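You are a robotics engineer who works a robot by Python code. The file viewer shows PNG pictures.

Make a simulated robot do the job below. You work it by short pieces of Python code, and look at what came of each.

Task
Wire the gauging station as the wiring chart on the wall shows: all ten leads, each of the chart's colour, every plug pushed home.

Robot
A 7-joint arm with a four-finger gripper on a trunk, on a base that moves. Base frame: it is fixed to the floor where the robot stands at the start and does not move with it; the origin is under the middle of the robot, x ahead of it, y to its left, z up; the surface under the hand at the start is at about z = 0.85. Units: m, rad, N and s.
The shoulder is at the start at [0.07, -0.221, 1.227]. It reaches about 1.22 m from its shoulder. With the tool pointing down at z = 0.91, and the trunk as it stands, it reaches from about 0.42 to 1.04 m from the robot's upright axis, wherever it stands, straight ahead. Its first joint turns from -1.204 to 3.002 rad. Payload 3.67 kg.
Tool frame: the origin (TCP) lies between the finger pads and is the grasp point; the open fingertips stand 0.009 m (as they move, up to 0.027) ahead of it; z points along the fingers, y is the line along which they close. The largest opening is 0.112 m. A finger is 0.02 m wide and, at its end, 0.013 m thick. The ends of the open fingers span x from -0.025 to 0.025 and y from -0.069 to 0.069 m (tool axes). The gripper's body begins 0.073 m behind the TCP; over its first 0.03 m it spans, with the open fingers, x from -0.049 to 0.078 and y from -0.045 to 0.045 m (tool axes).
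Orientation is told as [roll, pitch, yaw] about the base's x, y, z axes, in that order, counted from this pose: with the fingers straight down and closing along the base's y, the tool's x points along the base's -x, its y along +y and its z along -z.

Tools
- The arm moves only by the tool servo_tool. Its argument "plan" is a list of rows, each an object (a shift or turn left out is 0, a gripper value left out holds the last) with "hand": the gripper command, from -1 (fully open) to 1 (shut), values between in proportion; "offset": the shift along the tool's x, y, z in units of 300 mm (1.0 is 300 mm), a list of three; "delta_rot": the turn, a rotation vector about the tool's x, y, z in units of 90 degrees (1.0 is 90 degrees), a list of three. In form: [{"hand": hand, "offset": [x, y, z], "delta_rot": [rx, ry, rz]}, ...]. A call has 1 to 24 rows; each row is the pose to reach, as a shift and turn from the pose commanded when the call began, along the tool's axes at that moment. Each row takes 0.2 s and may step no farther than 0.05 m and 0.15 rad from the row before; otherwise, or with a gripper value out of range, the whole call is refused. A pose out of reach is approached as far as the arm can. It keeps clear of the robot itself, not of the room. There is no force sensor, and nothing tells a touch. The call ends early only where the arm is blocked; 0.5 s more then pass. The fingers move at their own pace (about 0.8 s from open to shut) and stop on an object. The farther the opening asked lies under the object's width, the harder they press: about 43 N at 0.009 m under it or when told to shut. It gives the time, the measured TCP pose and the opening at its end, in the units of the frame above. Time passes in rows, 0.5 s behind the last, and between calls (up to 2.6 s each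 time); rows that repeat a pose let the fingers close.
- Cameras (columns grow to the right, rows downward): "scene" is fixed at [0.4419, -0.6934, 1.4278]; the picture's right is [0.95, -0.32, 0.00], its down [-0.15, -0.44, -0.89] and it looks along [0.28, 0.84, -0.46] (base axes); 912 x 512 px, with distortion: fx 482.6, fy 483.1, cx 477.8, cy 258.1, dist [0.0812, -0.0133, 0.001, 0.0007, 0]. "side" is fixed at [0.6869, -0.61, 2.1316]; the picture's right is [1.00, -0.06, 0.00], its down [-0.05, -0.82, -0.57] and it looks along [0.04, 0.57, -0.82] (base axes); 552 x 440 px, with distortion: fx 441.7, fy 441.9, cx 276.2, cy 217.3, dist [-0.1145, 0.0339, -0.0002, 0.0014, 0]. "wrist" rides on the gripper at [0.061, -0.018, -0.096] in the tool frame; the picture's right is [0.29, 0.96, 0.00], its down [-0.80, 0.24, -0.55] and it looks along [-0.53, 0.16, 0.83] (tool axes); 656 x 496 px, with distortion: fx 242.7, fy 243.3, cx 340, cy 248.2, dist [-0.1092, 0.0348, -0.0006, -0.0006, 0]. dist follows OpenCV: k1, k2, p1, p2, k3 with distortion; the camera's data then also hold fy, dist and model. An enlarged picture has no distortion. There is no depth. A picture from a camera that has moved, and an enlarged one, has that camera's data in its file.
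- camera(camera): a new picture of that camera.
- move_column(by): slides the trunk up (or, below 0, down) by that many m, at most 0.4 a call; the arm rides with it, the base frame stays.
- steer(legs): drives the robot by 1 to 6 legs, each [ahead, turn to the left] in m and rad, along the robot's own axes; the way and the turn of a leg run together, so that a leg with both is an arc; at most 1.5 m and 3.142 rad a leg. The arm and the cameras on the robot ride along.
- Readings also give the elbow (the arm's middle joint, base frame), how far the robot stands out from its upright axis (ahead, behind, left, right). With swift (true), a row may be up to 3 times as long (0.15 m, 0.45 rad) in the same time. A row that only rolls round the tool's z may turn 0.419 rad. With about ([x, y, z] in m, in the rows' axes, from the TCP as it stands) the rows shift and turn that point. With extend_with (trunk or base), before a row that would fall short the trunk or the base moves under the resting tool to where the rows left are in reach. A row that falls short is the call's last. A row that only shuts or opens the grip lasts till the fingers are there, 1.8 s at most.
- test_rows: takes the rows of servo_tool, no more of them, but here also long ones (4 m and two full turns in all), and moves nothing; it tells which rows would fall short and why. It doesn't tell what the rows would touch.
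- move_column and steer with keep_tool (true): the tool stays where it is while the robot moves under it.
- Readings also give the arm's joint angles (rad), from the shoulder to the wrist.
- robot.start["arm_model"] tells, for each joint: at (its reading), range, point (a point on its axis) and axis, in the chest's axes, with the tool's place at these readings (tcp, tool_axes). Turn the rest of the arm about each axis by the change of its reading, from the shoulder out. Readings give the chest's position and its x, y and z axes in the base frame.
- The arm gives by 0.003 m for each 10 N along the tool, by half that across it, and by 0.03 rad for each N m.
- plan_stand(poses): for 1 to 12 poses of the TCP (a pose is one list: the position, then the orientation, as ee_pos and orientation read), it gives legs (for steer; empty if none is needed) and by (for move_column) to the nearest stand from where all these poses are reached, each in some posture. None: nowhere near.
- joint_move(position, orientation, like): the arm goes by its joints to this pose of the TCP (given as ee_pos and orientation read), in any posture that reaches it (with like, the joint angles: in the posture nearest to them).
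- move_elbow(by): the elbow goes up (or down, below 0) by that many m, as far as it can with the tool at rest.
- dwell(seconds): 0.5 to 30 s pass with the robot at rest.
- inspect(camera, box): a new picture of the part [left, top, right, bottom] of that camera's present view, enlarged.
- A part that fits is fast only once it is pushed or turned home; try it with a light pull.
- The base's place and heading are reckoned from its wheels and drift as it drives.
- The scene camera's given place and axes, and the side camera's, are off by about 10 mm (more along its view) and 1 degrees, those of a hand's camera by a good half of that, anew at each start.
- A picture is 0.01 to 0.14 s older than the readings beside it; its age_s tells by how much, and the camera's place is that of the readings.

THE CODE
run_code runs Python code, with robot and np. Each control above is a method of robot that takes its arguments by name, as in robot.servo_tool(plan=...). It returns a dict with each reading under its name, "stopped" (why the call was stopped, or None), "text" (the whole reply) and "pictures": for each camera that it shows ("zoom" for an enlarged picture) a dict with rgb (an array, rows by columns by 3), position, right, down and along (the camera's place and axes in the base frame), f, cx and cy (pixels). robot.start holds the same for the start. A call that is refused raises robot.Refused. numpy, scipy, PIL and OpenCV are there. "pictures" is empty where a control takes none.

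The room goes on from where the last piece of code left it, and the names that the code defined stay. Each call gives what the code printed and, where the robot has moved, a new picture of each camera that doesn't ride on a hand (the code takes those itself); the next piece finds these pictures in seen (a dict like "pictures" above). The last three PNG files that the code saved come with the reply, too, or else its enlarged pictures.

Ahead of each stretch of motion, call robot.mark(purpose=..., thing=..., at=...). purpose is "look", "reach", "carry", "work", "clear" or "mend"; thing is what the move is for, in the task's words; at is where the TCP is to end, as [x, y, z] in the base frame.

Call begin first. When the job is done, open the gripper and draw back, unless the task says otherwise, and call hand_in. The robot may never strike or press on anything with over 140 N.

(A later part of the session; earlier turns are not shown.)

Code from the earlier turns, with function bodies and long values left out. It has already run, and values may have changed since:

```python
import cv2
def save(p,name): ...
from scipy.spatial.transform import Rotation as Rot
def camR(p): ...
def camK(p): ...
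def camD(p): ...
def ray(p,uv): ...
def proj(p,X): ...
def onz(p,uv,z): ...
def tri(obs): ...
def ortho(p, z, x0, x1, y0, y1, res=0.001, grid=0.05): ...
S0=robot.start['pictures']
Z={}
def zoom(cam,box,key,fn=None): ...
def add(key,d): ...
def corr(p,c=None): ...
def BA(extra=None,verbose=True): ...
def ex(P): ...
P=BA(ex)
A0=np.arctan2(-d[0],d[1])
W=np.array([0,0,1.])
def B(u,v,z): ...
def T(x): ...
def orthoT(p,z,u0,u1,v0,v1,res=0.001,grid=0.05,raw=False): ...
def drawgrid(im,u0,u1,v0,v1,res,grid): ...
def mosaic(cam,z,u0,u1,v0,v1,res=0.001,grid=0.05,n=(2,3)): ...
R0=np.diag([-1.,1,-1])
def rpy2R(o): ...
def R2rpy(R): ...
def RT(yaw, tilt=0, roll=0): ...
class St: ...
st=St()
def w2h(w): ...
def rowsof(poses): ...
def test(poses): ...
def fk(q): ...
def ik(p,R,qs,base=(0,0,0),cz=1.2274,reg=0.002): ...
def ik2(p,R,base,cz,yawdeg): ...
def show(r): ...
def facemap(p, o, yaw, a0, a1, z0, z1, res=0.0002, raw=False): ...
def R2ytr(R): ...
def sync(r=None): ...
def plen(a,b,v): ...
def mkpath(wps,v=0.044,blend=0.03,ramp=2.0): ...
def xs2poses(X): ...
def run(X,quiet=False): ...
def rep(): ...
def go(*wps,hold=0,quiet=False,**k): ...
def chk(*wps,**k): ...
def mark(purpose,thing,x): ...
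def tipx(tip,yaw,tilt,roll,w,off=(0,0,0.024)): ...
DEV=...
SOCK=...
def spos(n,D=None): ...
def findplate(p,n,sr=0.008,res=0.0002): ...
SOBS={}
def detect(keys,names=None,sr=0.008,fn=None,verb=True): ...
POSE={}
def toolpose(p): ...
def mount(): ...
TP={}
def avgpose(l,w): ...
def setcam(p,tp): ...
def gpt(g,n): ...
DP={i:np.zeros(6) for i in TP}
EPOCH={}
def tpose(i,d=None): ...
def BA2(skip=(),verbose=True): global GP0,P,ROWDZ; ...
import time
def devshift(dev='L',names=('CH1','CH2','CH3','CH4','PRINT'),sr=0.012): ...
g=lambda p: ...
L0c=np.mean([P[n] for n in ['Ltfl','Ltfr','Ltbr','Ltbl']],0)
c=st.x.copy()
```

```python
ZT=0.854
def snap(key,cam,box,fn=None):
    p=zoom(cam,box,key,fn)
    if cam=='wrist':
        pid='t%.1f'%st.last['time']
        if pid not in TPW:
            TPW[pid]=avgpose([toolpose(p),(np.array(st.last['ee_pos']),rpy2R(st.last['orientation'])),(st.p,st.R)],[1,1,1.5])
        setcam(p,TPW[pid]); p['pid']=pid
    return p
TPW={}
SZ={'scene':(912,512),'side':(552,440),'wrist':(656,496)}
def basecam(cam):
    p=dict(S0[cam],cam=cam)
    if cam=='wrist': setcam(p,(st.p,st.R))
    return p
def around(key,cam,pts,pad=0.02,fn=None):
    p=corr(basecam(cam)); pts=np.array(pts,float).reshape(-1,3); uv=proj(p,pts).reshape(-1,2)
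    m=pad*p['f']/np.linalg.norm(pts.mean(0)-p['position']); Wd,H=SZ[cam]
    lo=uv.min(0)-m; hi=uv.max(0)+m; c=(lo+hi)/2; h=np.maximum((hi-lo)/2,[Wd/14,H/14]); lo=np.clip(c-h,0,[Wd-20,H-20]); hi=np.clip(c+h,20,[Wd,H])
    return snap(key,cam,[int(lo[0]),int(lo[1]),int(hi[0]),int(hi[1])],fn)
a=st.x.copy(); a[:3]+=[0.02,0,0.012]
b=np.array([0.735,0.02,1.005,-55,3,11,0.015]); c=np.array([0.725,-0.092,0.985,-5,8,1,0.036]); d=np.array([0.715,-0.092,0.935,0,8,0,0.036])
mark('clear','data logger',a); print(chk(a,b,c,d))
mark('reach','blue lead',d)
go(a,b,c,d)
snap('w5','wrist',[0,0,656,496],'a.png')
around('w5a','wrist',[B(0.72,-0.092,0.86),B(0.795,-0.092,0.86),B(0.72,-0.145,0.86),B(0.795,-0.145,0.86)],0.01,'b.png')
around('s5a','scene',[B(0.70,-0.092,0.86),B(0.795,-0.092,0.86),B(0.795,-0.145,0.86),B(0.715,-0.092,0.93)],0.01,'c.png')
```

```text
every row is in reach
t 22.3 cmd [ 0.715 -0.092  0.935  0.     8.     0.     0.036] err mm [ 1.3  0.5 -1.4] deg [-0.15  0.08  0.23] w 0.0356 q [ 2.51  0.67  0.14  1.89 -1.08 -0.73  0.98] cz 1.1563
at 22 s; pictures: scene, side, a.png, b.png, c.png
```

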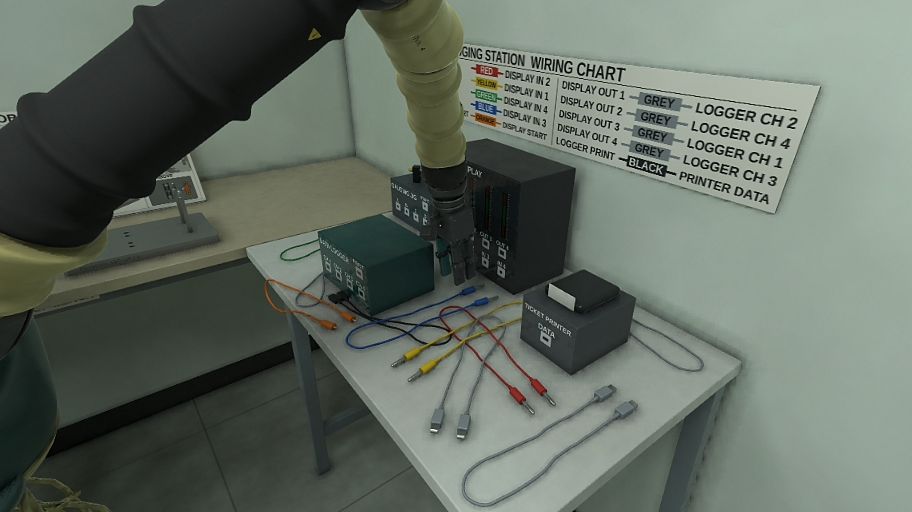

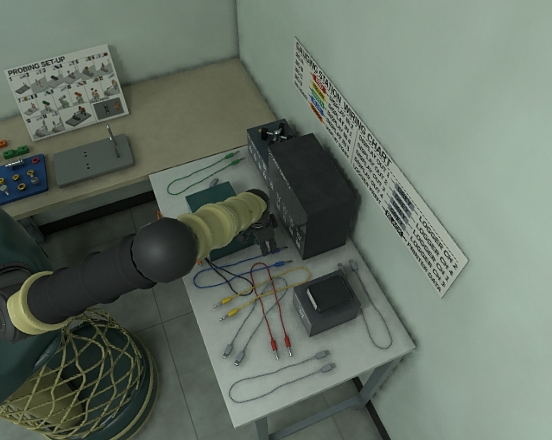

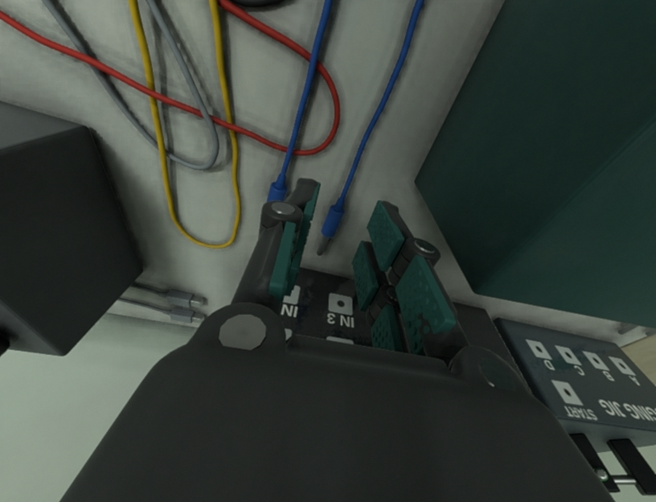

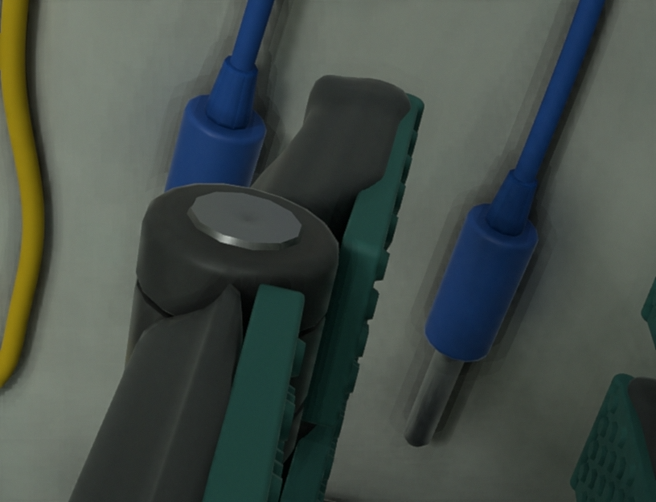

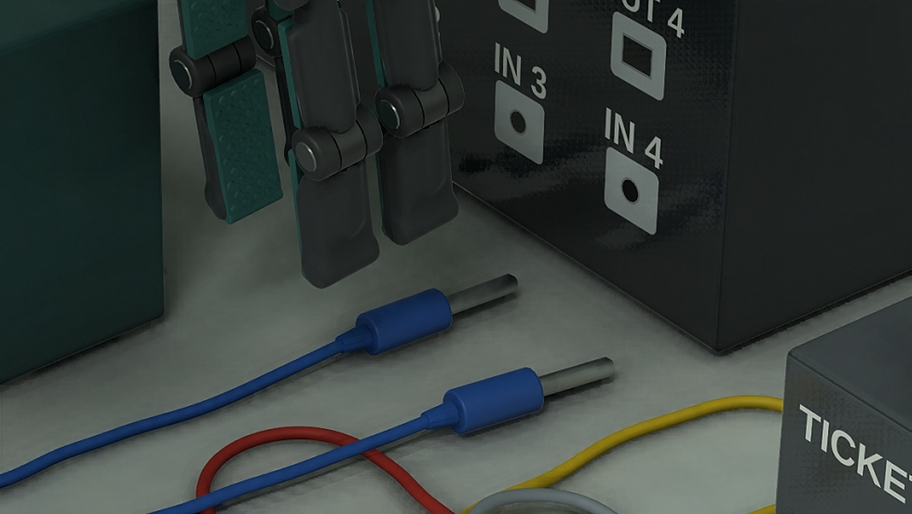

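```python
snap('w5b','wrist',[490,300,656,430]); snap('w5c','wrist',[280,260,390,345]); snap('w5d','wrist',[330,180,450,290],'a.png')
zoom('scene',[385,180,470,230],'s5j'); around('d5a','side',[B(0.70,-0.092,0.86),B(0.795,-0.145,0.86),B(0.715,-0.092,0.93)],0.01,'b.png')
detect(['w5b','w5c','s5j','s5a'],names=[n for n in SOCK if SOCK[n][0] in 'DJ'],sr=0.006)
def regpose(keys):
    for k in keys:
        pid=Z[k]['pid']; POSE[k]=pid
        if pid not in TP: TP[pid]=TPW[pid]; DP[pid]=np.zeros(6)
regpose(['w5b','w5c'])
# freeze the free-point set: logger corners belong to the first position only
DEV['L']['o']=DEV['L']['o']+B(-0.0044,-0.0005,0); DEV['L']['yaw']-=0.0035/0.144
zoom('scene',[310,245,385,310],'s5l'); detect(['s5l'],names=[n for n in SOCK if SOCK[n][0]=='L'])
_ex=ex
def ex(P_): return _ex(P_)+[]
_BA_L=dict(DEV['L']); _s=SOBS.pop('s5l'); Ltmp=DEV.pop('L'); DEV['L']=DEV.pop('L0'); EPOCH.clear()
BA2()
DEV['L0']=DEV['L']; DEV['L']=Ltmp
for k in SOBS: EPOCH[k]='L0'
```

```text
w5b {'JD': (0.2, 0.8), 'JC': (0.3, 0.8), 'JB': (0.5, 0.7), 'JA': (0.8, 0.7), 'JS': (0.1, 0.8)}
w5c {'IN3': (-0.4, 1.0)}
s5j {'JC': (0.8, 0.1), 'JB': (1.1, 0.1), 'JA': (1.6, 0.1), 'JS': (0.4, 0.0)}
s5a {'IN4': (0.0, -0.1), 'IN3': (-0.4, -0.1), 'OUT4': (-0.0, -0.1)}
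s5l {'CH4': (0.0, -0.0), 'CH3': (0.1, 0.0), 'CH2': (0.2, 0.0), 'CH1': (0.2, 0.1), 'PRINT': (0.0, 0.0)}
{'scene': array([-0.0023,  0.003 ,  0.004 , -0.0104,  0.0257, -0.0121]), 'side': array([-0.0066, -0.0029,  0.0032,  0.0129,  0.0079,  0.004 ]), 'wrist': array([-0.0022,  0.0012, -0.0104, -0.    ,  0.014 ,  0.0057])} 
sd he [0.0004 0.0016 0.0024 0.0015 0.0018 0.0025]
{'p0': array([ 0.1,  0.1, -0.1,  0.1,  1.3, -0.3]), 'p2': array([ 0. ,  0.2,  0.5,  0.2, -0.2, -0.1]), 'p3': array([ 0.6, -1.2, -0.5, -0.5, -1.1, -0.9]), 'p4': array([-0.3,  0.5,  0.2, -0.4,  0.7,  4.6]), 't22.3': array([-0.1, -0.1, -0.2,  0.3,  0.3, -0.3])}
[ 0.0191  0.0402 -0.0881 -0.1299  0.0267  0.0121 -0.026 ] 0.047978524444767114
{'scene1': 0.79, 'wrist1': 0.86, 'side1': 1.06, 'w2a': 0.98, 'w4b': 1.78, 'w2b': 0.81, 'scene3': 0.42, 'scene2': 0.74, 'side2': 0.82, 'wrist2': 0.6, 'w3c': 0.81, 'SsL': 0.05, 'SsD': 0.12, 'SsP': 0.0, 'Sscene1': 0.08, 'Sw2a': 0.07, 'Sw3a': 0.1, 'Sw3d': 0.11, 'Sw4a': 0.12, 'Swrist1': 0.11, 'Sw5b': 0.04, 'Sw5c': 0.03, 'Ss5j': 0.08, 'Ss5a': 0.15, 'Gs3g': 0.48, 'Gs4g': 1.65, 'Gd4g': 0.53, 'Gw4c': 1.56, 'Gg1': 0.26, 'Gg2': 2.46}
[('side1', 'Dtfr', array([ 3.2, -0.7])), ('w4b', 'g1', array([4.4, 1.7])), ('w4b', 'g2', array([3.4, 0.3])), ('Gs4g', 'sLt', array([-3.5, -0.1])), ('Gs4g', 'k-+', array([-1.4,  3.7])), ('Gg2', 'sRb', array([-5.5, -0.3])), ('Gg2', 'sLt', array([3.9, 0.7]))]
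D [ 0.82   -0.114   0.8931] -0.45 0.05588
J [0.8325 0.2067 0.893 ] -0.44 0.04796
P [ 0.7275 -0.3396  0.891 ] 0.0 -0.0
L [ 0.6392 -0.0071  0.8931] 4.0 0.04792
at 22 s; pictures: a.png, b.png
```

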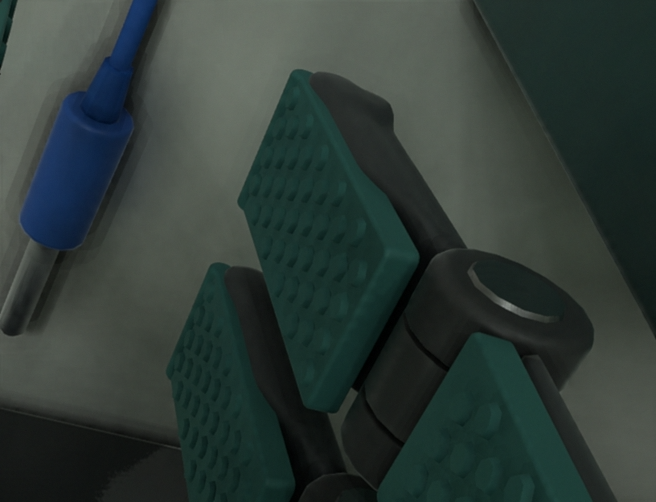

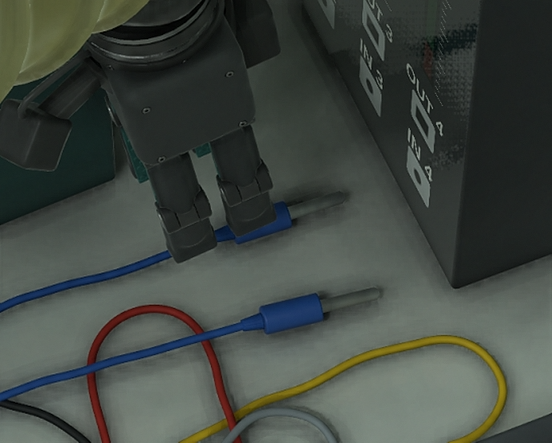

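```python
from scipy.optimize import minimize
tp=tpose('t22.3')
for a,b in [((293,70),(230,223)),((238,204),(283,197))]:
    X,e=tri([(corr(Z['w5d']),a),(corr(Z['s5a']),b)]); print('pad',tp[1].T@(X-tp[0]),e)
print('table',[round(P[n][2],4) for n in ['Lbfr','Lbbr','Lbfl','Dbfr','Dbbr','Pbfr']], 'true-cmd',T(tp[0]-st.p),R2ytr(tp[1]))
PL={'r':dict(kind='round',R=0.0075,Lb=0.029,r=0.0032,Lp=0.029),'o':dict(kind='round',R=0.008,Lb=0.03,r=0.0028,Lp=0.012),
    'g':dict(kind='box',w=0.0082,h=0.0062,Lb=0.028,pw=0.006,ph=0.004,Lp=0.014),'k':dict(kind='box',w=0.0082,h=0.0047,Lb=0.028,pw=0.006,ph=0.0023,Lp=0.012)}
def ring(x,r,n=24): a=np.linspace(0,2*np.pi,n,endpoint=False); return np.c_[np.full(n,x),r*np.cos(a),r*np.sin(a)]
def rect(x,w,h,c=0.0):
    if c==0: return np.array([[x,a*w,b*h] for a in(-1,1) for b in(-1,1)])
    return np.vstack([rect(x,w-c,h),rect(x,w,h-c)])
def parts(m):
    if m['kind']=='round':
        R,r=m['R'],m['r']
        return [np.vstack([ring(0,R-.0006),ring(-.0006,R),ring(-m['Lb']+.0006,R),ring(-m['Lb'],R-.0006)]),
                np.vstack([ring(0,r),ring(m['Lp']-r,r),ring(m['Lp']-.45*r,.83*r),ring(m['Lp']-.1*r,.43*r),[[m['Lp'],0,0]]]),np.vstack([ring(-m['Lb'],.0036),ring(-m['Lb']-.008,.0026)])]
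    c=.0008
    return [np.vstack([rect(0,m['w']-c,m['h']-c),rect(-c,m['w'],m['h'],c),rect(-m['Lb']+c,m['w'],m['h'],c),rect(-m['Lb'],m['w']-c,m['h']-c)]),
            np.vstack([rect(0,m['pw'],m['ph']),rect(m['Lp']-.0015,m['pw'],m['ph']),rect(m['Lp'],m['pw']-.0012,m['ph']-.0012)]),np.vstack([ring(-m['Lb'],.0036),ring(-m['Lb']-.008,.0026)])]
def PR(yaw,pitch=0,roll=0): return Rot.from_euler('ZYX',[A0+np.radians(yaw),-np.radians(pitch),np.radians(roll)]).as_matrix()
def hulls(q,m,o,R): return [cv2.convexHull(proj(q,o+pt@R.T).astype(np.float32))[:,0].astype(float) for pt in parts(m)]
def inside(h,pts,mg=0.5):
    e=np.roll(h,-1,0)-h; L=np.linalg.norm(e,axis=1); k=L>1e-6; n=np.c_[e[k,1],-e[k,0]]/L[k,None]; 
    if ((h.mean(0)-h[k])*n).sum(1).max()>0: n=-n
    return (((pts[:,None]-h[k][None])*n[None]).sum(2)<mg).all(1)
def samples(q,m,o,R,masks=(),N=(70,44)):
    H=hulls(q,m,o,R); out=[]
    front=(q['position']-o)@R[:,0]>0
    for i in (0,1):
        h=H[i]; hh=np.vstack([h,h[:1]]); s=np.r_[0,np.cumsum(np.linalg.norm(np.diff(hh,axis=0),axis=1))]; t=(np.arange(N[i])+.5)/N[i]*s[-1]
        f=lambda t:np.c_[np.interp(t%s[-1],s,hh[:,0]),np.interp(t%s[-1],s,hh[:,1])]
        pt=f(t); d=f(t+1)-f(t-1); d/=np.linalg.norm(d,axis=1,keepdims=True)+1e-9; n=np.c_[d[:,1],-d[:,0]]
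        ok=np.ones(len(pt),bool)
        if i==0: ok&=~inside(H[2],pt); 
        if i==0 and front: ok&=~inside(H[1],pt)
        if i==1: ok&=~inside(H[0],pt,1.5)
        for mk in masks: ok&=~inside(mk,pt,2)
        out.append((pt[ok],n[ok]))
    return np.vstack([a for a,b in out]),np.vstack([b for a,b in out])
def grads(p,sig):
    c=p.setdefault('_g',{})
    if sig not in c:
        im=np.log(p['rgb'].astype(np.float32)+10); l=im.mean(2,keepdims=True); im=cv2.GaussianBlur(l+2*(im-l),(0,0),sig)
        c[sig]=(np.gradient(im,axis=1)*sig,np.gradient(im,axis=0)*sig)
    return c[sig]
def escore(p,pt,n,sig):
    if len(pt)==0: return 0
    gx,gy=grads(p,sig); H,Wd=gx.shape[:2]; x=np.clip(pt[:,0],0,Wd-1.001); y=np.clip(pt[:,1],0,H-1.001); x0=x.astype(int); y0=y.astype(int); fx=(x-x0)[:,None]; fy=(y-y0)[:,None]
    b=lambda G:G[y0,x0]*(1-fx)*(1-fy)+G[y0,x0+1]*fx*(1-fy)+G[y0+1,x0]*(1-fx)*fy+G[y0+1,x0+1]*fx*fy
    g=np.linalg.norm(b(gx)*n[:,:1]+b(gy)*n[:,1:],axis=1)
    return np.sum(g/(g+0.15))
def fitgen(keys,model,v0,sd,masks=None,sigs=(6,3,1.5),starts=6,seed=0,prior=0.3):
    Q={k:corr(Z[k]) for k in keys}; v0=np.array(v0,float); sd=np.array(sd,float); rng=np.random.default_rng(seed)
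    def cost(z,sig):
        m,o,R=model(v0+z*sd); c=prior*(z@z)
        for k in keys:
            pt,n=samples(Q[k],m,o,R,(masks or {}).get(k,())); c-=escore(Z[k],pt,n,sig)
        return c
    best=[]
    for s in range(starts):
        z=np.zeros(len(v0)) if s==0 else rng.normal(size=len(v0))*0.8
        for sig,step in zip(sigs,(0.6,0.25,0.1)):
            r=minimize(cost,z,args=(sig,),method='Nelder-Mead',options=dict(initial_simplex=np.vstack([z,z+step*np.eye(len(z))]),xatol=0.01,fatol=0.02,maxfev=60*len(z))); z=r.x
        best.append((r.fun,z))
    best.sort(key=lambda a:a[0]); return v0+best[0][1]*sd,[round(b[0],1) for b in best]
def overlay(keys,m,o,R,size=330,pad=0.012,extra=(),masks=None):
    tiles=[]
    for k in keys:
        q=corr(Z[k]); H=hulls(q,m,o,R); al=np.vstack(H+[proj(q,e).reshape(-1,2) for e in extra]); mg=pad*q['f']/np.linalg.norm(o-q['position'])
        lo=al.min(0)-mg; hi=al.max(0)+mg; s=size/(hi-lo).max(); c=(lo+hi)/2; M=np.array([[s,0,size/2-s*c[0]],[0,s,size/2-s*c[1]]])
        im=cv2.warpAffine(Z[k]['rgb'],M,(size,size),flags=cv2.INTER_CUBIC); im=(255*(im/255.)**0.75).astype(np.uint8)
        pt,n=samples(q,m,o,R,(masks or {}).get(k,()),N=(50,36))
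        for x in pt@M[:,:2].T+M[:,2]: cv2.circle(im,(int(x[0]*16),int(x[1]*16)),10,(255,0,255),-1,cv2.LINE_AA,4)
        for e in extra:
            for x in proj(q,e).reshape(-1,2)@M[:,:2].T+M[:,2]: cv2.circle(im,(int(x[0]*16),int(x[1]*16)),12,(0,255,255),-1,cv2.LINE_AA,4)
        cv2.putText(im,k,(2,11),0,0.4,(255,255,0),1); tiles.append(im)
    return np.hstack(tiles)
X,e=tri([(corr(Z['w5a']),(417,443)),(corr(Z['s5a']),(517,283)),(corr(Z['d5a']),(349,196))]); print(T(X),e)
def mdl(v):
    m=dict(PL['r'],R=v[5],Lb=v[6],r=v[7],Lp=v[8]); return m,B(*v[:3]),PR(v[3],v[4])
t0=time.time()
v,sc=fitgen(['w5a','s5a'],mdl,[0.764,-0.0915,0.860,-1,-5,.0075,.029,.0032,.029],[.002,.002,.002,3,3,.0005,.001,.0003,.001],starts=5); print(v,sc,time.time()-t0)
save(overlay(['w5a','s5a','d5a'],*mdl(v),size=400),'a.png')
```

```text
pad [0.0244 0.0186 0.0257] [array([ 1.4, -1.6]), array([ 0.7, -0.1])]
pad [0.0042 0.019  0.0264] [array([ 1.5, -2.2]), array([ 0.9, -0.4])]
table [0.8537, 0.8535, 0.8537, 0.8539, 0.854, 0.8538] true-cmd [ 0.0002  0.0001 -0.0005] [-0.0831  7.9828  0.1334]
[ 0.7951 -0.0901  0.8561] [array([-0.7, -2.2]), array([1.3, 0.2]), array([-0.6, -1.4])]
[ 0.764  -0.089   0.8579 -2.2401 -0.3627  0.0069  0.0285  0.0029  0.0299] [-130.1, -123.7, -123.7, -122.2, -102.5] 38.210944414138794
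at 22 s; pictures: a.png
```

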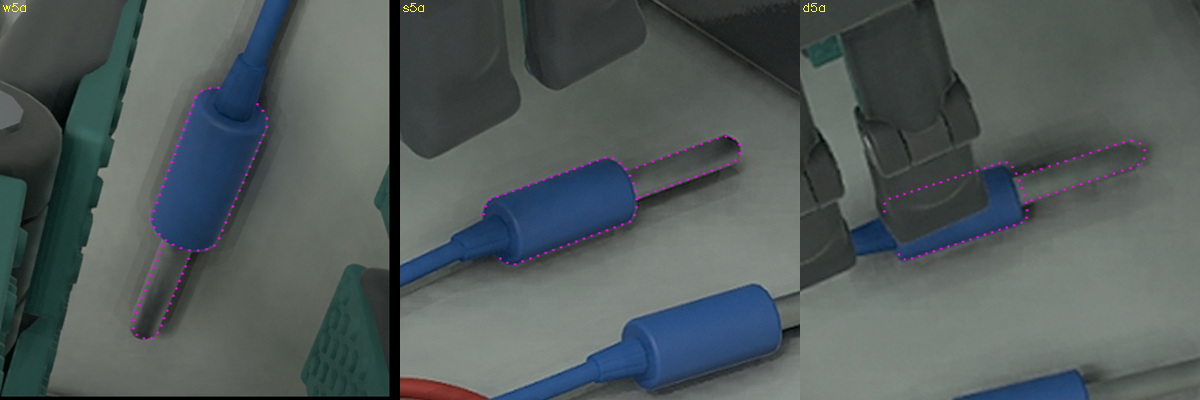

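```python
def samples2(q,m,o,R,masks=(),N=(70,44)):
    pt,n=samples(q,m,o,R,masks,N); H=hulls(q,m,o,R)
    if len(pt)==0: return pt,n,np.zeros(0,int)
    d=[np.abs(np.abs((h@n.T).max(0)-(pt*n).sum(1))) for h in H[:2]]
    return pt,n,np.argmin(d,0)
def gprof(p,pt,n,sig,offs):
    gx,gy=grads(p,sig); X=(pt[:,None]+offs[None,:,None]*n[:,None]).astype(np.float32)
    a=cv2.remap(gx,X[...,0],X[...,1],cv2.INTER_LINEAR); b=cv2.remap(gy,X[...,0],X[...,1],cv2.INTER_LINEAR)
    return np.linalg.norm(a*n[:,None,:1]+b*n[:,None,1:],axis=2)
def icp(keys,model,v0,sd,masks=None,starts=12,seed=0,rng_mm=(2.5,1.6,1.0,0.6,0.4,0.3),Q=None):
    Q=Q or {k:corr(Z[k]) for k in keys}; v0=np.array(v0,float); sd=np.array(sd,float); rng=np.random.default_rng(seed); res=[]
    def sup(z,data):
        m,o,R=model(v0+z*sd); ps=parts(m)[:2]; out=[]
        for k,n,idx,t,w,ppm in data:
            s=np.array([(proj(Q[k],o+p_@R.T)@n.T).max(0) for p_ in ps]); out.append((s[idx,np.arange(len(n))]-t)/ppm)
        return np.concatenate(out)
    for s in range(starts):
        z=np.zeros(len(v0)) if s==0 else rng.normal(size=len(v0))*0.7
        for rg in rng_mm:
            m,o,R=model(v0+z*sd); data=[]
            for k in keys:
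                pt,n,idx=samples2(Q[k],m,o,R,(masks or {}).get(k,()))
                if len(pt)==0: continue
                ppm=Q[k]['f']/np.linalg.norm(o-Q[k]['position'])/1000; K=max(1.5,rg*ppm); offs=np.linspace(-K,K,31)
                g=gprof(Z[k],pt,n,1.2,offs); gs=g/(g+0.25)*np.exp(-0.5*(offs/K)**2); j=gs.argmax(1); gm=g[np.arange(len(j)),j]
                w=gm/(gm+0.1)*((j>0)&(j<30)); data.append((k,n,idx,(pt*n).sum(1)+offs[j],w,ppm))
            w0=np.concatenate([d[4] for d in data]); e=sup(z,data); J=np.array([(sup(z+0.02*d,data)-e)/0.02 for d in np.eye(len(z))]).T; dz=np.zeros(len(z))
            for it in range(6):
                r=e+J@dz; c=max(0.15,rg*0.35); w=w0/(1+(r/c)**2)/0.5**2
                Hs=J.T@(J*w[:,None])+np.eye(len(z)); dz=-np.linalg.solve(Hs,J.T@(w*e)+z)
            z=z+dz
        m,o,R=model(v0+z*sd); sc=0.3*(z@z)
        for k in keys:
            pt,n=samples(Q[k],m,o,R,(masks or {}).get(k,())); sc-=escore(Z[k],pt,n,1.5)
        res.append((sc,z,np.sqrt(np.diag(np.linalg.inv(Hs)))*sd))
    res.sort(key=lambda a:a[0]); return v0+res[0][1]*sd,[round(r[0],1) for r in res[:5]],res[0][2]
def fingermasks(k,tp,w):
    q=corr(Z[k]); out=[]; h=w/2
    for sx in(-1,1):
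        for sy in(-1,1):
            xs=(sx*0.005,sx*0.025); xk=(sx*0.0035,sx*0.0267)
            for blk in ([(x,sy*y,z) for x in xs for y in(h,h+0.013) for z in(0.0258,-0.018)],[(x,sy*y,z) for x in xk for y in(h+.003,h+0.021) for z in(-0.016,-0.034)],
                        [(x,sy*y,-0.03) for x in xs for y in(h+.003,h+0.018)]+[(x,sy*y,-0.073) for x in xs for y in(0.018,0.036)]):
                out.append(cv2.convexHull(proj(q,tp[0]+np.array(blk)@tp[1].T).astype(np.float32))[:,0].astype(float))
    if Z[k]['cam']!='wrist':
        for blk in ([(x,y,z) for x in(-.03,.03) for y in(-.042,.042) for z in(-.075,-.14)],[(x,y,z) for x in(.05,.08) for y in(-.035,0) for z in(-.095,-.125)]):
            out.append(cv2.convexHull(proj(q,tp[0]+np.array(blk)@tp[1].T).astype(np.float32))[:,0].astype(float))
    return out
MK={k:fingermasks(k,tp,0.0356) for k in ['w5a','s5a','d5a']}
t0=time.time()
v,sc,sd=icp(['w5a','s5a','d5a'],mdl,[0.764,-0.0895,0.858,-1,-1,.007,.028,.003,.030],[.002,.002,.002,3,3,.0005,.001,.0003,.001],MK); print(v,sc,sd,time.time()-t0)
im1=overlay(['w5a','s5a','d5a'],*mdl(v),masks=MK)
v2,sc,sd=icp(['w5a','s5a','d5a'],mdl,[0.757,-0.143,0.858,-5,-1,.007,.028,.003,.030],[.002,.002,.002,3,3,.0005,.001,.0003,.001],MK); print(v2,sc,sd)
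save(np.vstack([im1,overlay(['w5a','s5a','d5a'],*mdl(v2),masks=MK)]),'a.png')
```

```text
[ 0.7634 -0.0892  0.8581 -2.752  -0.2564  0.0069  0.028   0.0031  0.0302] [-177.5, -177.3, -177.2, -176.9, -176.3] [0.0002 0.0001 0.0001 0.2384 0.3242 0.0001 0.0002 0.0001 0.0003] 4.629910945892334
[ 0.7567 -0.1423  0.8581 -6.4894 -1.8761  0.0069  0.0278  0.003   0.0303] [-153.2, -153.1, -152.9, -152.6, -152.3] [0.0002 0.0001 0.0001 0.3406 0.3749 0.0001 0.0002 0.0001 0.0004]
at 22 s; pictures: a.png
```

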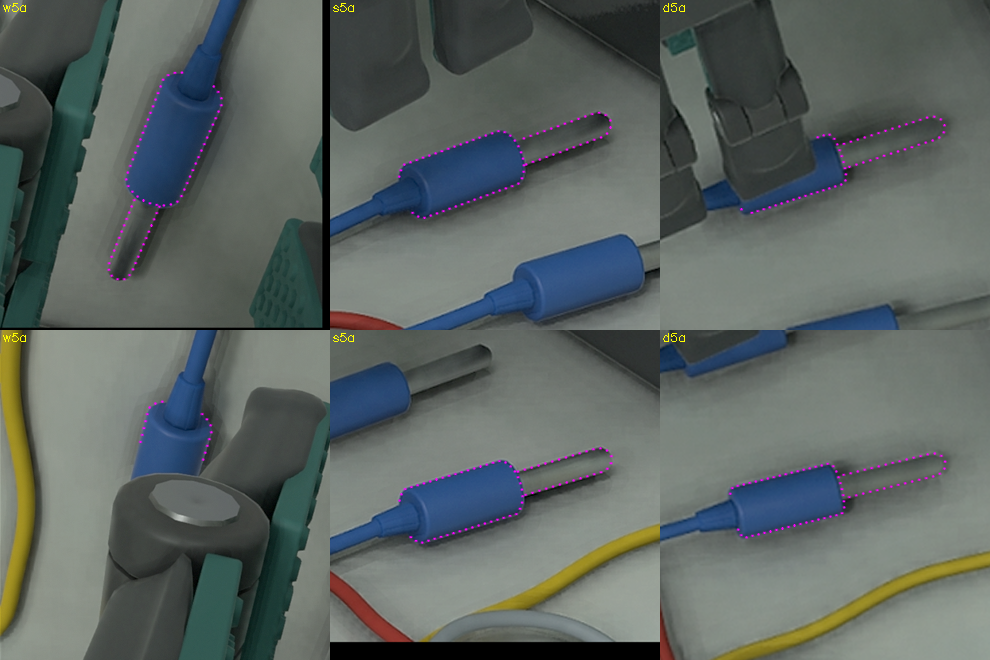

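```python
PL['r'].update(R=0.007,Lb=0.028,r=0.003,Lp=0.030); ZT=0.851
def graspx(o,yaw,theta,s,w,clear=0.001,roll=0):
    th=np.radians(theta); f=np.array([np.cos(np.radians(yaw)),np.sin(np.radians(yaw)),0])
    x=np.array(o[:3],float)-(s+0.025*np.cos(th)+0.025*np.sin(th))*f; x[2]=ZT+clear+0.0268*np.cos(th)+0.025*abs(np.sin(th))
    return np.r_[x,yaw,theta,roll,w]
def setw(w,n=1,quiet=False):
    x=st.x.copy(); x[6]=w; return run([x]*n,quiet)
def dx(u=0,v=0,z=0,yaw=0,tilt=0,roll=0,w=None,x=None):
    x=(st.x if x is None else np.array(x,float))+[u,v,z,yaw,tilt,roll,0]
    if w is not None: x[6]=w
    return x
def expect_inhand(o,yaw,pitch,x):
    R=RT(*x[3:6]); p=R.T@(B(*o)-B(*x[:3])); return np.array([p[0],0,p[2],0,x[4]-pitch])
def inhand_pose(h,tp):
    # h: x,y,z of body front in tool frame; yaw, rel tilt (deg)
    Rr=R0.T@Rot.from_euler('ZY',[np.radians(h[3]),np.radians(h[4])]).as_matrix()
    return tp[0]+tp[1]@h[:3],tp[1]@Rr
def measure_inhand(kind,h0,cams=('wrist','scene','side'),fn='a.png',sd=(.0015,.0004,.0015,1.0,3),extra=()):
    m=PL[kind]; o,R=inhand_pose(h0,(st.p,st.R)); pts=[o-0.028*R[:,0],o+m['Lp']*R[:,0]]; keys=[]
    snap('hw','wrist',[275,205,385,330])
    for c in cams:
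        k='h'+c[:2]; 
        if c=='wrist': k='hw'
        else: around(k,c,pts,0.03)
        keys.append(k)
    tp=TPW[Z['hw']['pid']]; MK={k:fingermasks(k,tp,st.last['width']) for k in keys}
    f=lambda h:(m,)+inhand_pose(h,tp)
    h,sc,s=icp(keys,f,h0,sd,MK,starts=10)
    print('in hand',np.round(h[:3]*1e3,1),np.round(h[3:],1),'expected',np.round(h0[:3]*1e3,1),np.round(h0[3:],1),sc,'sd',np.round(s[:3]*1e3,2),np.round(s[3:],1))
    save(overlay(keys,*f(h),masks=MK,extra=extra),fn); return h
g=graspx(v[:3],v[3],2,0.007,0.034)
mark('reach','blue lead',g)
go(dx(z=0.02,x=g),g,v=0.025,blend=0.012)
h0=expect_inhand(v[:3],v[3],v[4],g)
setw(0.003)
mark('carry','blue lead',[0.76,0.207,0.915])
go(dx(z=0.02,u=0.002),dx(z=0.04,v=0.03,u=0.005,yaw=2.3),v=0.03)
H=measure_inhand('r',h0); snap('t','wrist',[200,120,500,350],'b.png')
```

```text
t 23.9 cmd [ 0.7306 -0.0876  0.8797 -2.752   2.      0.      0.034 ] err mm [-1.8  0.7 -0.6] deg [ 0.11 -0.22  0.11] w 0.0344 q [ 2.36  0.69  0.21  1.78 -0.99 -0.78  0.92] cz 1.1562
t 24.7 cmd [ 0.7306 -0.0876  0.8797 -2.752   2.      0.      0.003 ] err mm [-2.1  1.1 -0.2] deg [ 0.11 -0.28  0.17] w 0.0141 q [ 2.36  0.69  0.21  1.78 -0.99 -0.78  0.92] cz 1.1562
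t 26.0 cmd [ 0.7356 -0.0576  0.9197 -0.452   2.      0.      0.003 ] err mm [-1.1  2.   1.1] deg [ 0.09 -0.05 -0.06] w 0.0141 q [ 2.39  0.66  0.26  1.76 -0.95 -0.84  0.89] cz 1.1565
in hand [-33.3  -0.1  21.8] [0.3 2.7] expected [-32.1   0.   22.7] [0.  2.3] [-45.2, -45.1, -44.0, -43.6, -43.4] sd [0.28 0.17 0.29] [0.4 0.5]
at 26 s; pictures: scene, side, a.png, b.png
```

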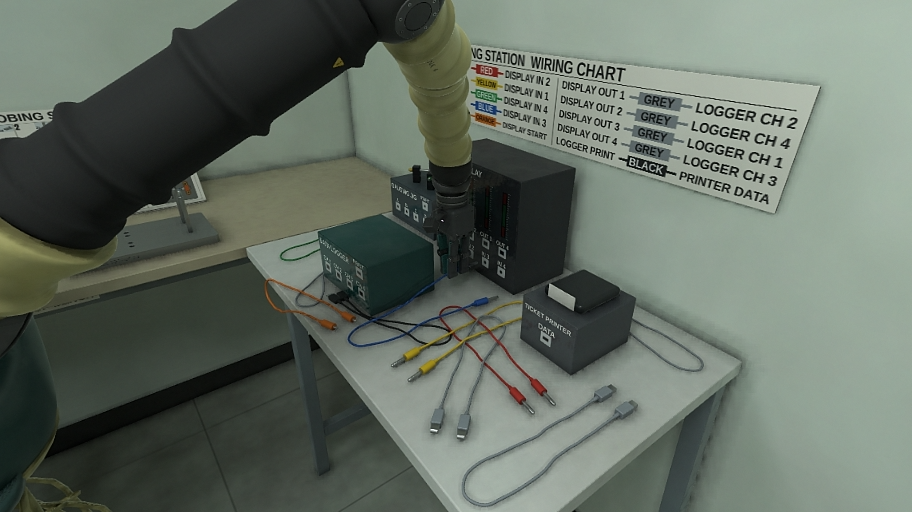

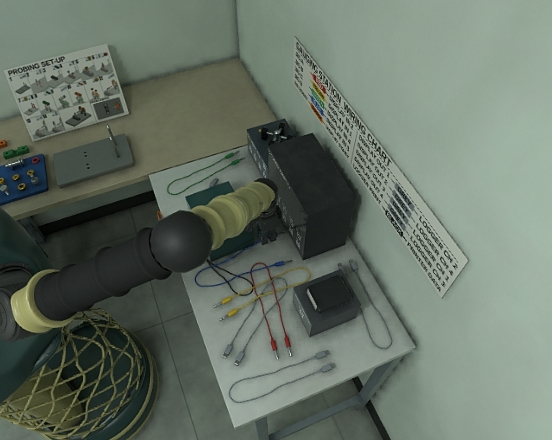

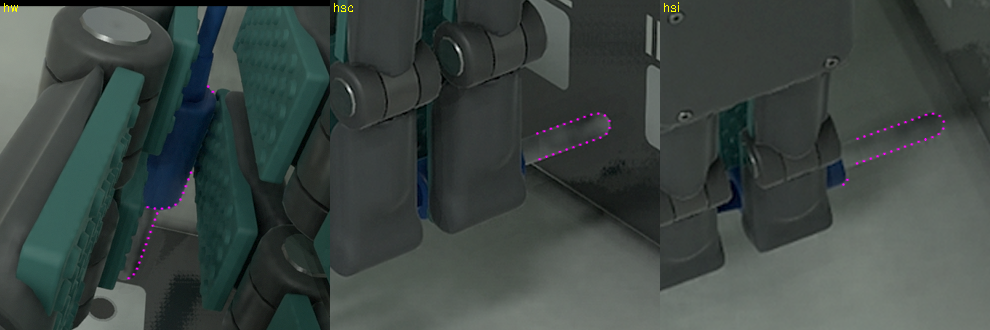

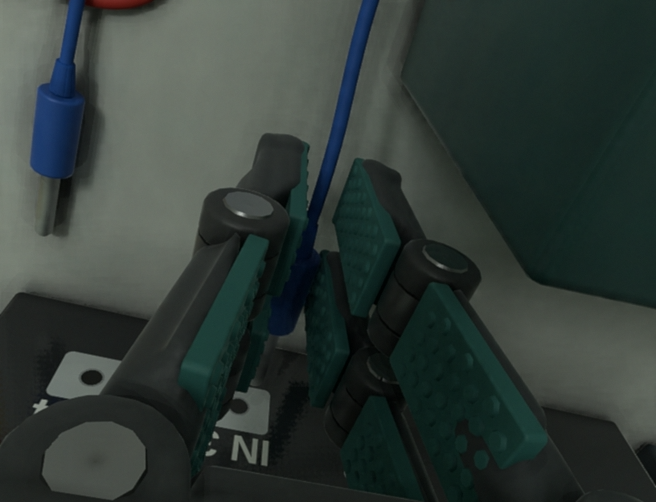

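```python
def insx(n,h,kind,gap,pitch=0,w=None):
    d=DEV[SOCK[n][0]]; yaw=np.degrees(d['yaw']-A0); f=np.array([np.cos(d['yaw']),np.sin(d['yaw']),0])
    x=np.r_[0,0,0,yaw-h[3],h[4]+pitch,0,st.x[6] if w is None else w]
    o,R=inhand_pose(h,(np.zeros(3),RT(*x[3:6]))); tip=o+PL[kind]['Lp']*R[:,0]
    x[:3]=T(spos(n)-gap*f-tip); return x
def plate_pts(n):
    d=DEV[SOCK[n][0]]; rt=np.array([np.sin(d['yaw']),-np.cos(d['yaw']),0]); o=spos(n); pts=[];nn=[]
    for t in np.linspace(-.75,.75,9):
        for s in(-1,1):
            pts+=[o+s*.0125*rt+t*.0111*W,o+t*.0125*rt+s*.0111*W]; nn+=[s*rt,s*W]
    return np.array(pts),np.array(nn)
def bodymask(k):
    # gripper body as seen by the hand camera (full-picture pixels)
    poly=np.array([(60,496),(150,360),(190,340),(205,312),(245,296),(287,330),(470,345),(500,340),(535,385),(560,410),(625,496)],float)
    p0=dict(Z[k]); p0.update(f=242.7,fy=242.7,cx=340,cy=248.2,dist=np.zeros(5))
    d=ray(Z['w5'],poly)@camR(Z['w5']); K=camK(Z[k]); return cv2.convexHull(((d/d[:,2:])@K.T)[:,:2].astype(np.float32))[:,0].astype(float)
def fit_tool(keys,names,masks,sd=(.0012,)*3+(.002,)*3,fn=None):
    pid=Z[keys[0]]['pid']; tp0=TPW[pid]; sd=np.array(sd); z=np.zeros(6)
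    PT=[plate_pts(n) for n in names]; X=np.vstack([a for a,b in PT]); N=np.vstack([b for a,b in PT])
    def cam(k,z):
        d=z*sd; tp=(tp0[0]+d[:3],Rot.from_rotvec(d[3:]).as_matrix()@tp0[1]); q=dict(Z[k]); setcam(q,tp); return corr(q),tp
    for rg in (2.5,1.8,1.0,0.6,0.4):
        data=[]
        for k in keys:
            q,_=cam(k,z); uv=proj(q,X); t=proj(q,X+0.001*np.cross(N,np.cross(PT[0][1][0],W)))-uv; t/=np.linalg.norm(t,axis=1,keepdims=True)+1e-9; n=np.c_[t[:,1],-t[:,0]]
            dn=((proj(q,X+0.001*N)-uv)*n).sum(1); n*=np.sign(dn)[:,None]; H,Wd=q['rgb'].shape[:2]
            ok=(uv[:,0]>8)&(uv[:,0]<Wd-8)&(uv[:,1]>8)&(uv[:,1]<H-8)
            for mk in masks.get(k,()): ok&=~inside(mk,uv,3)
            if not ok.any(): continue
            ppm=q['f']/np.linalg.norm(X[ok].mean(0)-q['position'])/1000; K=max(1.5,rg*ppm); offs=np.linspace(-K,K,41)
            g=cv2.GaussianBlur(q['rgb'].astype(np.float32).mean(2),(0,0),1.0); S=(uv[ok,None]+offs[None,:,None]*n[ok,None]).astype(np.float32)
            f=lambda s:cv2.remap(g,(S[...,0]+s*n[ok,:1]).astype(np.float32),(S[...,1]+s*n[ok,1:]).astype(np.float32),cv2.INTER_LINEAR)
            pr=(f(-1.)-f(1.)); j=(pr*np.exp(-0.3*(offs/K)**2)).argmax(1); gm=pr[np.arange(len(j)),j]; w=np.clip(gm/15,0,1)**2*((j>0)&(j<40))
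            data.append((k,X[ok],n[ok],(uv[ok]*n[ok]).sum(1)+offs[j],w,ppm))
        if not data: print('no plates seen'); return tp0
        r_=lambda z:np.concatenate([((proj(cam(k,z)[0],x).reshape(-1,2)*n).sum(1)-t)/ppm for k,x,n,t,w,ppm in data])
        w0=np.concatenate([d[4] for d in data]); e=r_(z); J=np.array([(r_(z+.05*d)-e)/.05 for d in np.eye(6)]).T; dz=np.zeros(6)
        for it in range(8):
            r=e+J@dz; w=w0/(1+(r/max(.1,rg*.3))**2)/0.35**2; Hs=J.T@(J*w[:,None])+np.eye(6); dz=-np.linalg.solve(Hs,J.T@(w*e)+z)
        z=z+dz
    tp=cam(keys[0],z)[1]; good=(w0>0.3)&(np.abs(r)<0.25)
    print('tool fit: true-cmd mm',np.round(T(tp[0]-st.p)*1e3,1),'deg',np.round((R2ytr(tp[1])-st.x[3:6]+180)%360-180,2),'inliers',good.sum(),'/',len(good))
    for k in Z:
        if Z[k].get('pid')==pid: setcam(Z[k],tp)
    TPW[pid]=tp; return tp
def aim(n,kind,h,cams=('scene','side'),names=None,fn='a.png',sd=(.0006,.0002,.0006,0.5,1.5)):
    m=PL[kind]; o,R=inhand_pose(h,(st.p,st.R)); names=names or [s for s in SOCK if SOCK[s][0]==SOCK[n][0]]
    snap('hw','wrist',[270,215,390,345]); snap('hl','wrist',[90,190,300,370]); snap('hr','wrist',[400,190,640,400]); tp=TPW[Z['hw']['pid']]
    wk=['hw','hl','hr']; MK={k:fingermasks(k,tp,st.last['width'])+[bodymask(k)]+hulls(corr(Z[k]),m,o,R)[:2] for k in wk}
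    tp=fit_tool(wk,names,MK); keys=['hw']
    for c in cams: around('h'+c[:2],c,[o-0.028*R[:,0],spos(n)],0.025); keys.append('h'+c[:2])
    MK={k:fingermasks(k,tp,st.last['width']) for k in keys}; f=lambda h:(m,)+inhand_pose(h,tp)
    h2,sc,s=icp(keys,f,h,sd,MK,starts=6,rng_mm=(1.6,1.0,0.6,0.4,0.3))
    o,R=inhand_pose(h2,tp); tip=o+m['Lp']*R[:,0]; d=DEV[SOCK[n][0]]; Rd=Rot.from_euler('z',d['yaw']).as_matrix(); e=Rd.T@(tip-spos(n)); ax=Rd.T@R[:,0]
    print('in hand',np.round(h2[:3]*1e3,1),np.round(h2[3:],1),'was',np.round(h[:3]*1e3,1),np.round(h[3:],1),sc[:3],'| tip-socket mm (in,left,up)',np.round(e*1e3,1),'axis deg (left,up)',np.round(np.degrees(ax[1:]),1))
    save(overlay(keys,m,o,R,masks=MK,extra=[np.vstack([plate_pts(n)[0],spos(n)])],pad=0.004),fn)
    st.off=T(tp[0]-st.p); st.doff=(R2ytr(tp[1])-st.x[3:6]+180)%360-180
    return h2
pre=insx('JD',H,'r',0.008); print(pre)
mark('carry','blue lead',pre)
go(dx(v=0.05,z=0.008),dx(x=pre,u=-0.018,v=-0.02,z=0.008),pre,v=0.035)
H=aim('JD','r',H,cams=('side',))
```

```text
[ 0.7601  0.2076  0.9132 -0.7379  2.7384  0.      0.003 ]
t 28.5 cmd [ 0.7601  0.2076  0.9132 -0.7379  2.7384  0.      0.003 ] err mm [-0.7  0.7  2.3] deg [-0.14 -0.1  -0.06] w 0.0141 q [ 2.13  0.3   0.5   1.43 -0.79 -0.92  1.02] cz 1.1558
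tool fit: true-cmd mm [-0.4  0.2  2.2] deg [-0.06 -0.04 -0.01] inliers 9 / 9
in hand [-33.5  -0.1  21.8] [0.3 2.5] was [-33.3  -0.1  21.8] [0.3 2.7] [-38.2, -38.2, -38.2] | tip-socket mm (in,left,up) [-8.3  0.1  2.3] axis deg (left,up) [-0.   0.2]
at 29 s; pictures: scene, side, a.png
```

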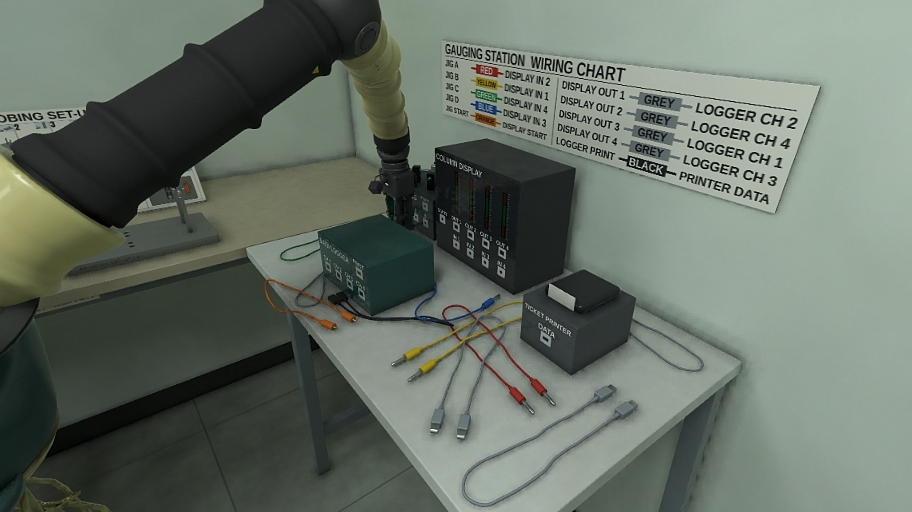

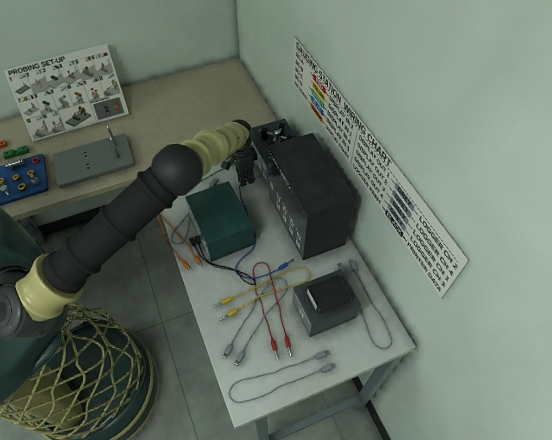

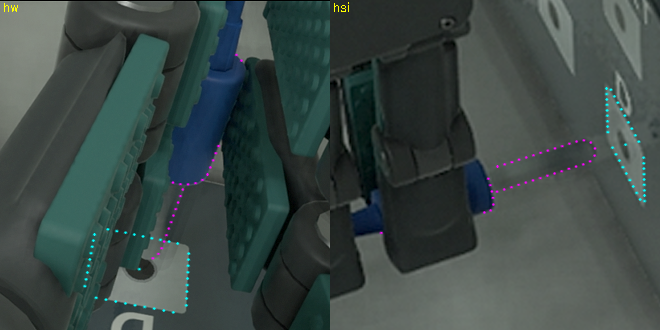

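```python
def bodymask(k):
    out=[]
    for poly in ([(60,496),(150,360),(190,338),(287,334),(455,352),(560,405),(625,496)],[(190,345),(205,312),(245,296),(275,312),(290,345)],[(450,365),(470,343),(500,343),(535,385),(500,400)]):
        d=ray(Z['w5'],np.array(poly,float))@camR(Z['w5']); out.append(cv2.convexHull(((d/d[:,2:])@camK(Z[k]).T)[:,:2].astype(np.float32))[:,0].astype(float))
    return out
def aim(n,kind,h,cams=('scene','side'),names=None,fn='a.png',sd=(.0006,.0002,.0006,0.5,1.5)):
    m=PL[kind]; o,R=inhand_pose(h,(st.p,st.R)); names=names or [s for s in SOCK if SOCK[s][0]==SOCK[n][0]]
    snap('hw','wrist',[270,215,390,345]); snap('hl','wrist',[90,190,300,370]); snap('hr','wrist',[400,190,640,400]); tp=TPW[Z['hw']['pid']]
    wk=['hw','hl','hr']; MK={k:fingermasks(k,tp,st.last['width'])+bodymask(k)+hulls(corr(Z[k]),m,o,R)[:2] for k in wk}
    tp=fit_tool(wk,names,MK); keys=['hw']
    for c in cams: around('h'+c[:2],c,[o-0.028*R[:,0],spos(n)],0.025); keys.append('h'+c[:2])
    MK={k:fingermasks(k,tp,st.last['width']) for k in keys}; f=lambda h:(m,)+inhand_pose(h,tp)
    h2,sc,s=icp(keys,f,h,sd,MK,starts=6,rng_mm=(1.6,1.0,0.6,0.4,0.3))
    o,R=inhand_pose(h2,tp); tip=o+m['Lp']*R[:,0]; d=DEV[SOCK[n][0]]; Rd=Rot.from_euler('z',d['yaw']).as_matrix(); e=Rd.T@(tip-spos(n)); ax=Rd.T@R[:,0]
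    print('in hand',np.round(h2[:3]*1e3,1),np.round(h2[3:],1),'was',np.round(h[:3]*1e3,1),np.round(h[3:],1),sc[:3],'| tip-socket mm (in,left,up)',np.round(e*1e3,1),'axis deg (left,up)',np.round(np.degrees(ax[1:]),1))
    if fn: save(overlay(keys,m,o,R,masks=MK,extra=[np.vstack([plate_pts(n)[0],spos(n)])],pad=0.004),fn)
    st.off=T(tp[0]-st.p); st.doff=(R2ytr(tp[1])-st.x[3:6]+180)%360-180; st.e=e
    return h2
H=aim('JD','r',H,cams=('side',),fn=None)
def insc(n,h,kind,gap,**k):
    x=insx(n,h,kind,gap,**k); x[:3]-=st.off; x[3:6]-=st.doff; return x
mark('work','blue lead',insc('JD',H,'r',-0.03))
go(insc('JD',H,'r',0.004),insc('JD',H,'r',-0.0315),v=0.008,blend=0.002,ramp=1.5)
H2=aim('JD','r',H,cams=('side',))
```

```text
tool fit: true-cmd mm [-0.4  0.2  2.3] deg [-0.06 -0.04 -0.01] inliers 16 / 16
in hand [-33.5  -0.2  21.9] [0.3 2.4] was [-33.5  -0.1  21.8] [0.3 2.5] [-38.4, -38.4, -38.3] | tip-socket mm (in,left,up) [-8.2  0.1  2.3] axis deg (left,up) [-0.   0.3]
t 30.6 cmd [ 0.8     0.2071  0.9112 -0.7069  2.4457  0.0132  0.003 ] err mm [-3.7  1.1  1.7] deg [-0.05 -0.1  -0.13] w 0.0141 q [ 2.08  0.3   0.51  1.31 -0.76 -0.97  0.94] cz 1.1568
tool fit: true-cmd mm [-3.6  0.3  2.6] deg [ 0.   -0.07 -0.03] inliers 54 / 54
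in hand [-33.6  -0.2  21.9] [0.4 2.3] was [-33.5  -0.2  21.9] [0.3 2.4] [-35.0, -35.0, -35.0] | tip-socket mm (in,left,up) [28.3  0.2  0.4] axis deg (left,up) [0.1 0. ]
at 31 s; pictures: scene, side, a.png
```

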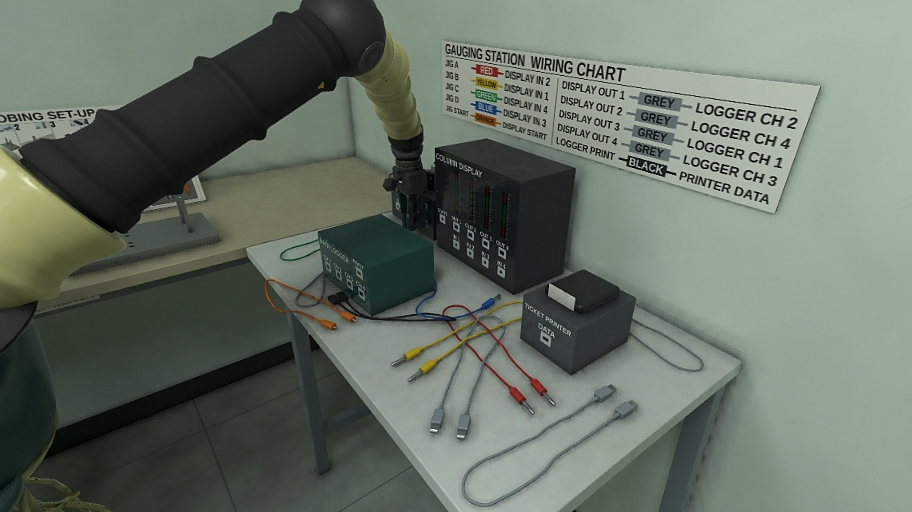

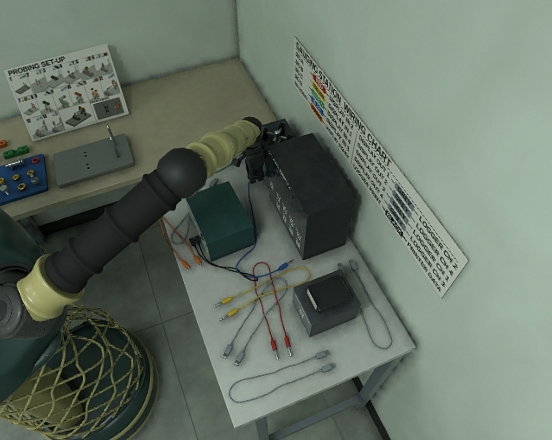

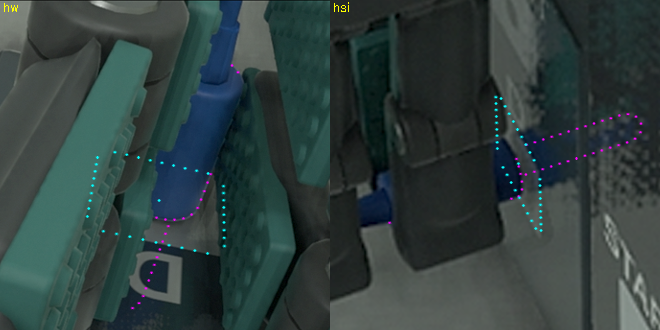

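```python
def depth(n,kind,h,fn='a.png',cams=('side',)):
    m=PL[kind]; o,R=inhand_pose(h,(st.p,st.R)); names=[s for s in SOCK if SOCK[s][0]==SOCK[n][0]]
    snap('hw','wrist',[270,215,390,345]); snap('hl','wrist',[90,190,300,370]); snap('hr','wrist',[400,190,640,400]); tp=TPW[Z['hw']['pid']]
    wk=['hw','hl','hr']; MK={k:fingermasks(k,tp,st.last['width'])+bodymask(k)+hulls(corr(Z[k]),m,o,R)[:1] for k in wk}
    tp=fit_tool(wk,names,MK); o,R=inhand_pose(h,tp); d=DEV[SOCK[n][0]]; Rd=Rot.from_euler('z',d['yaw']).as_matrix(); e=Rd.T@(o-spos(n))
    print('body front - socket mm (in,left,up)',np.round(e*1e3,2)); return e
go(dx(u=0.0018),v=0.004,ramp=1)
depth('JD','r',H)
around('t','side',[spos('JD')],0.02,'a.png'); around('t','scene',[spos('JD')],0.02,'b.png')
print(devshift('J',('JA','JB','JC','JS')))
```

```text
t 31.2 cmd [ 0.8018  0.2071  0.9112 -0.7069  2.4457  0.0132  0.003 ] err mm [-3.2  0.8  3.2] deg [-0.18 -0.15 -0.3 ] w 0.0141 q [ 2.08  0.29  0.51  1.3  -0.76 -0.97  0.94] cz 1.1568
tool fit: true-cmd mm [-4.3  0.4  2.7] deg [-0.04 -0.13 -0.1 ] inliers 56 / 56
body front - socket mm (in,left,up) [-0.7   0.17  0.33]
{'JA': array([-0.4, -0. ,  0. ])}
at 31 s; pictures: scene, side, a.png, b.png
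```

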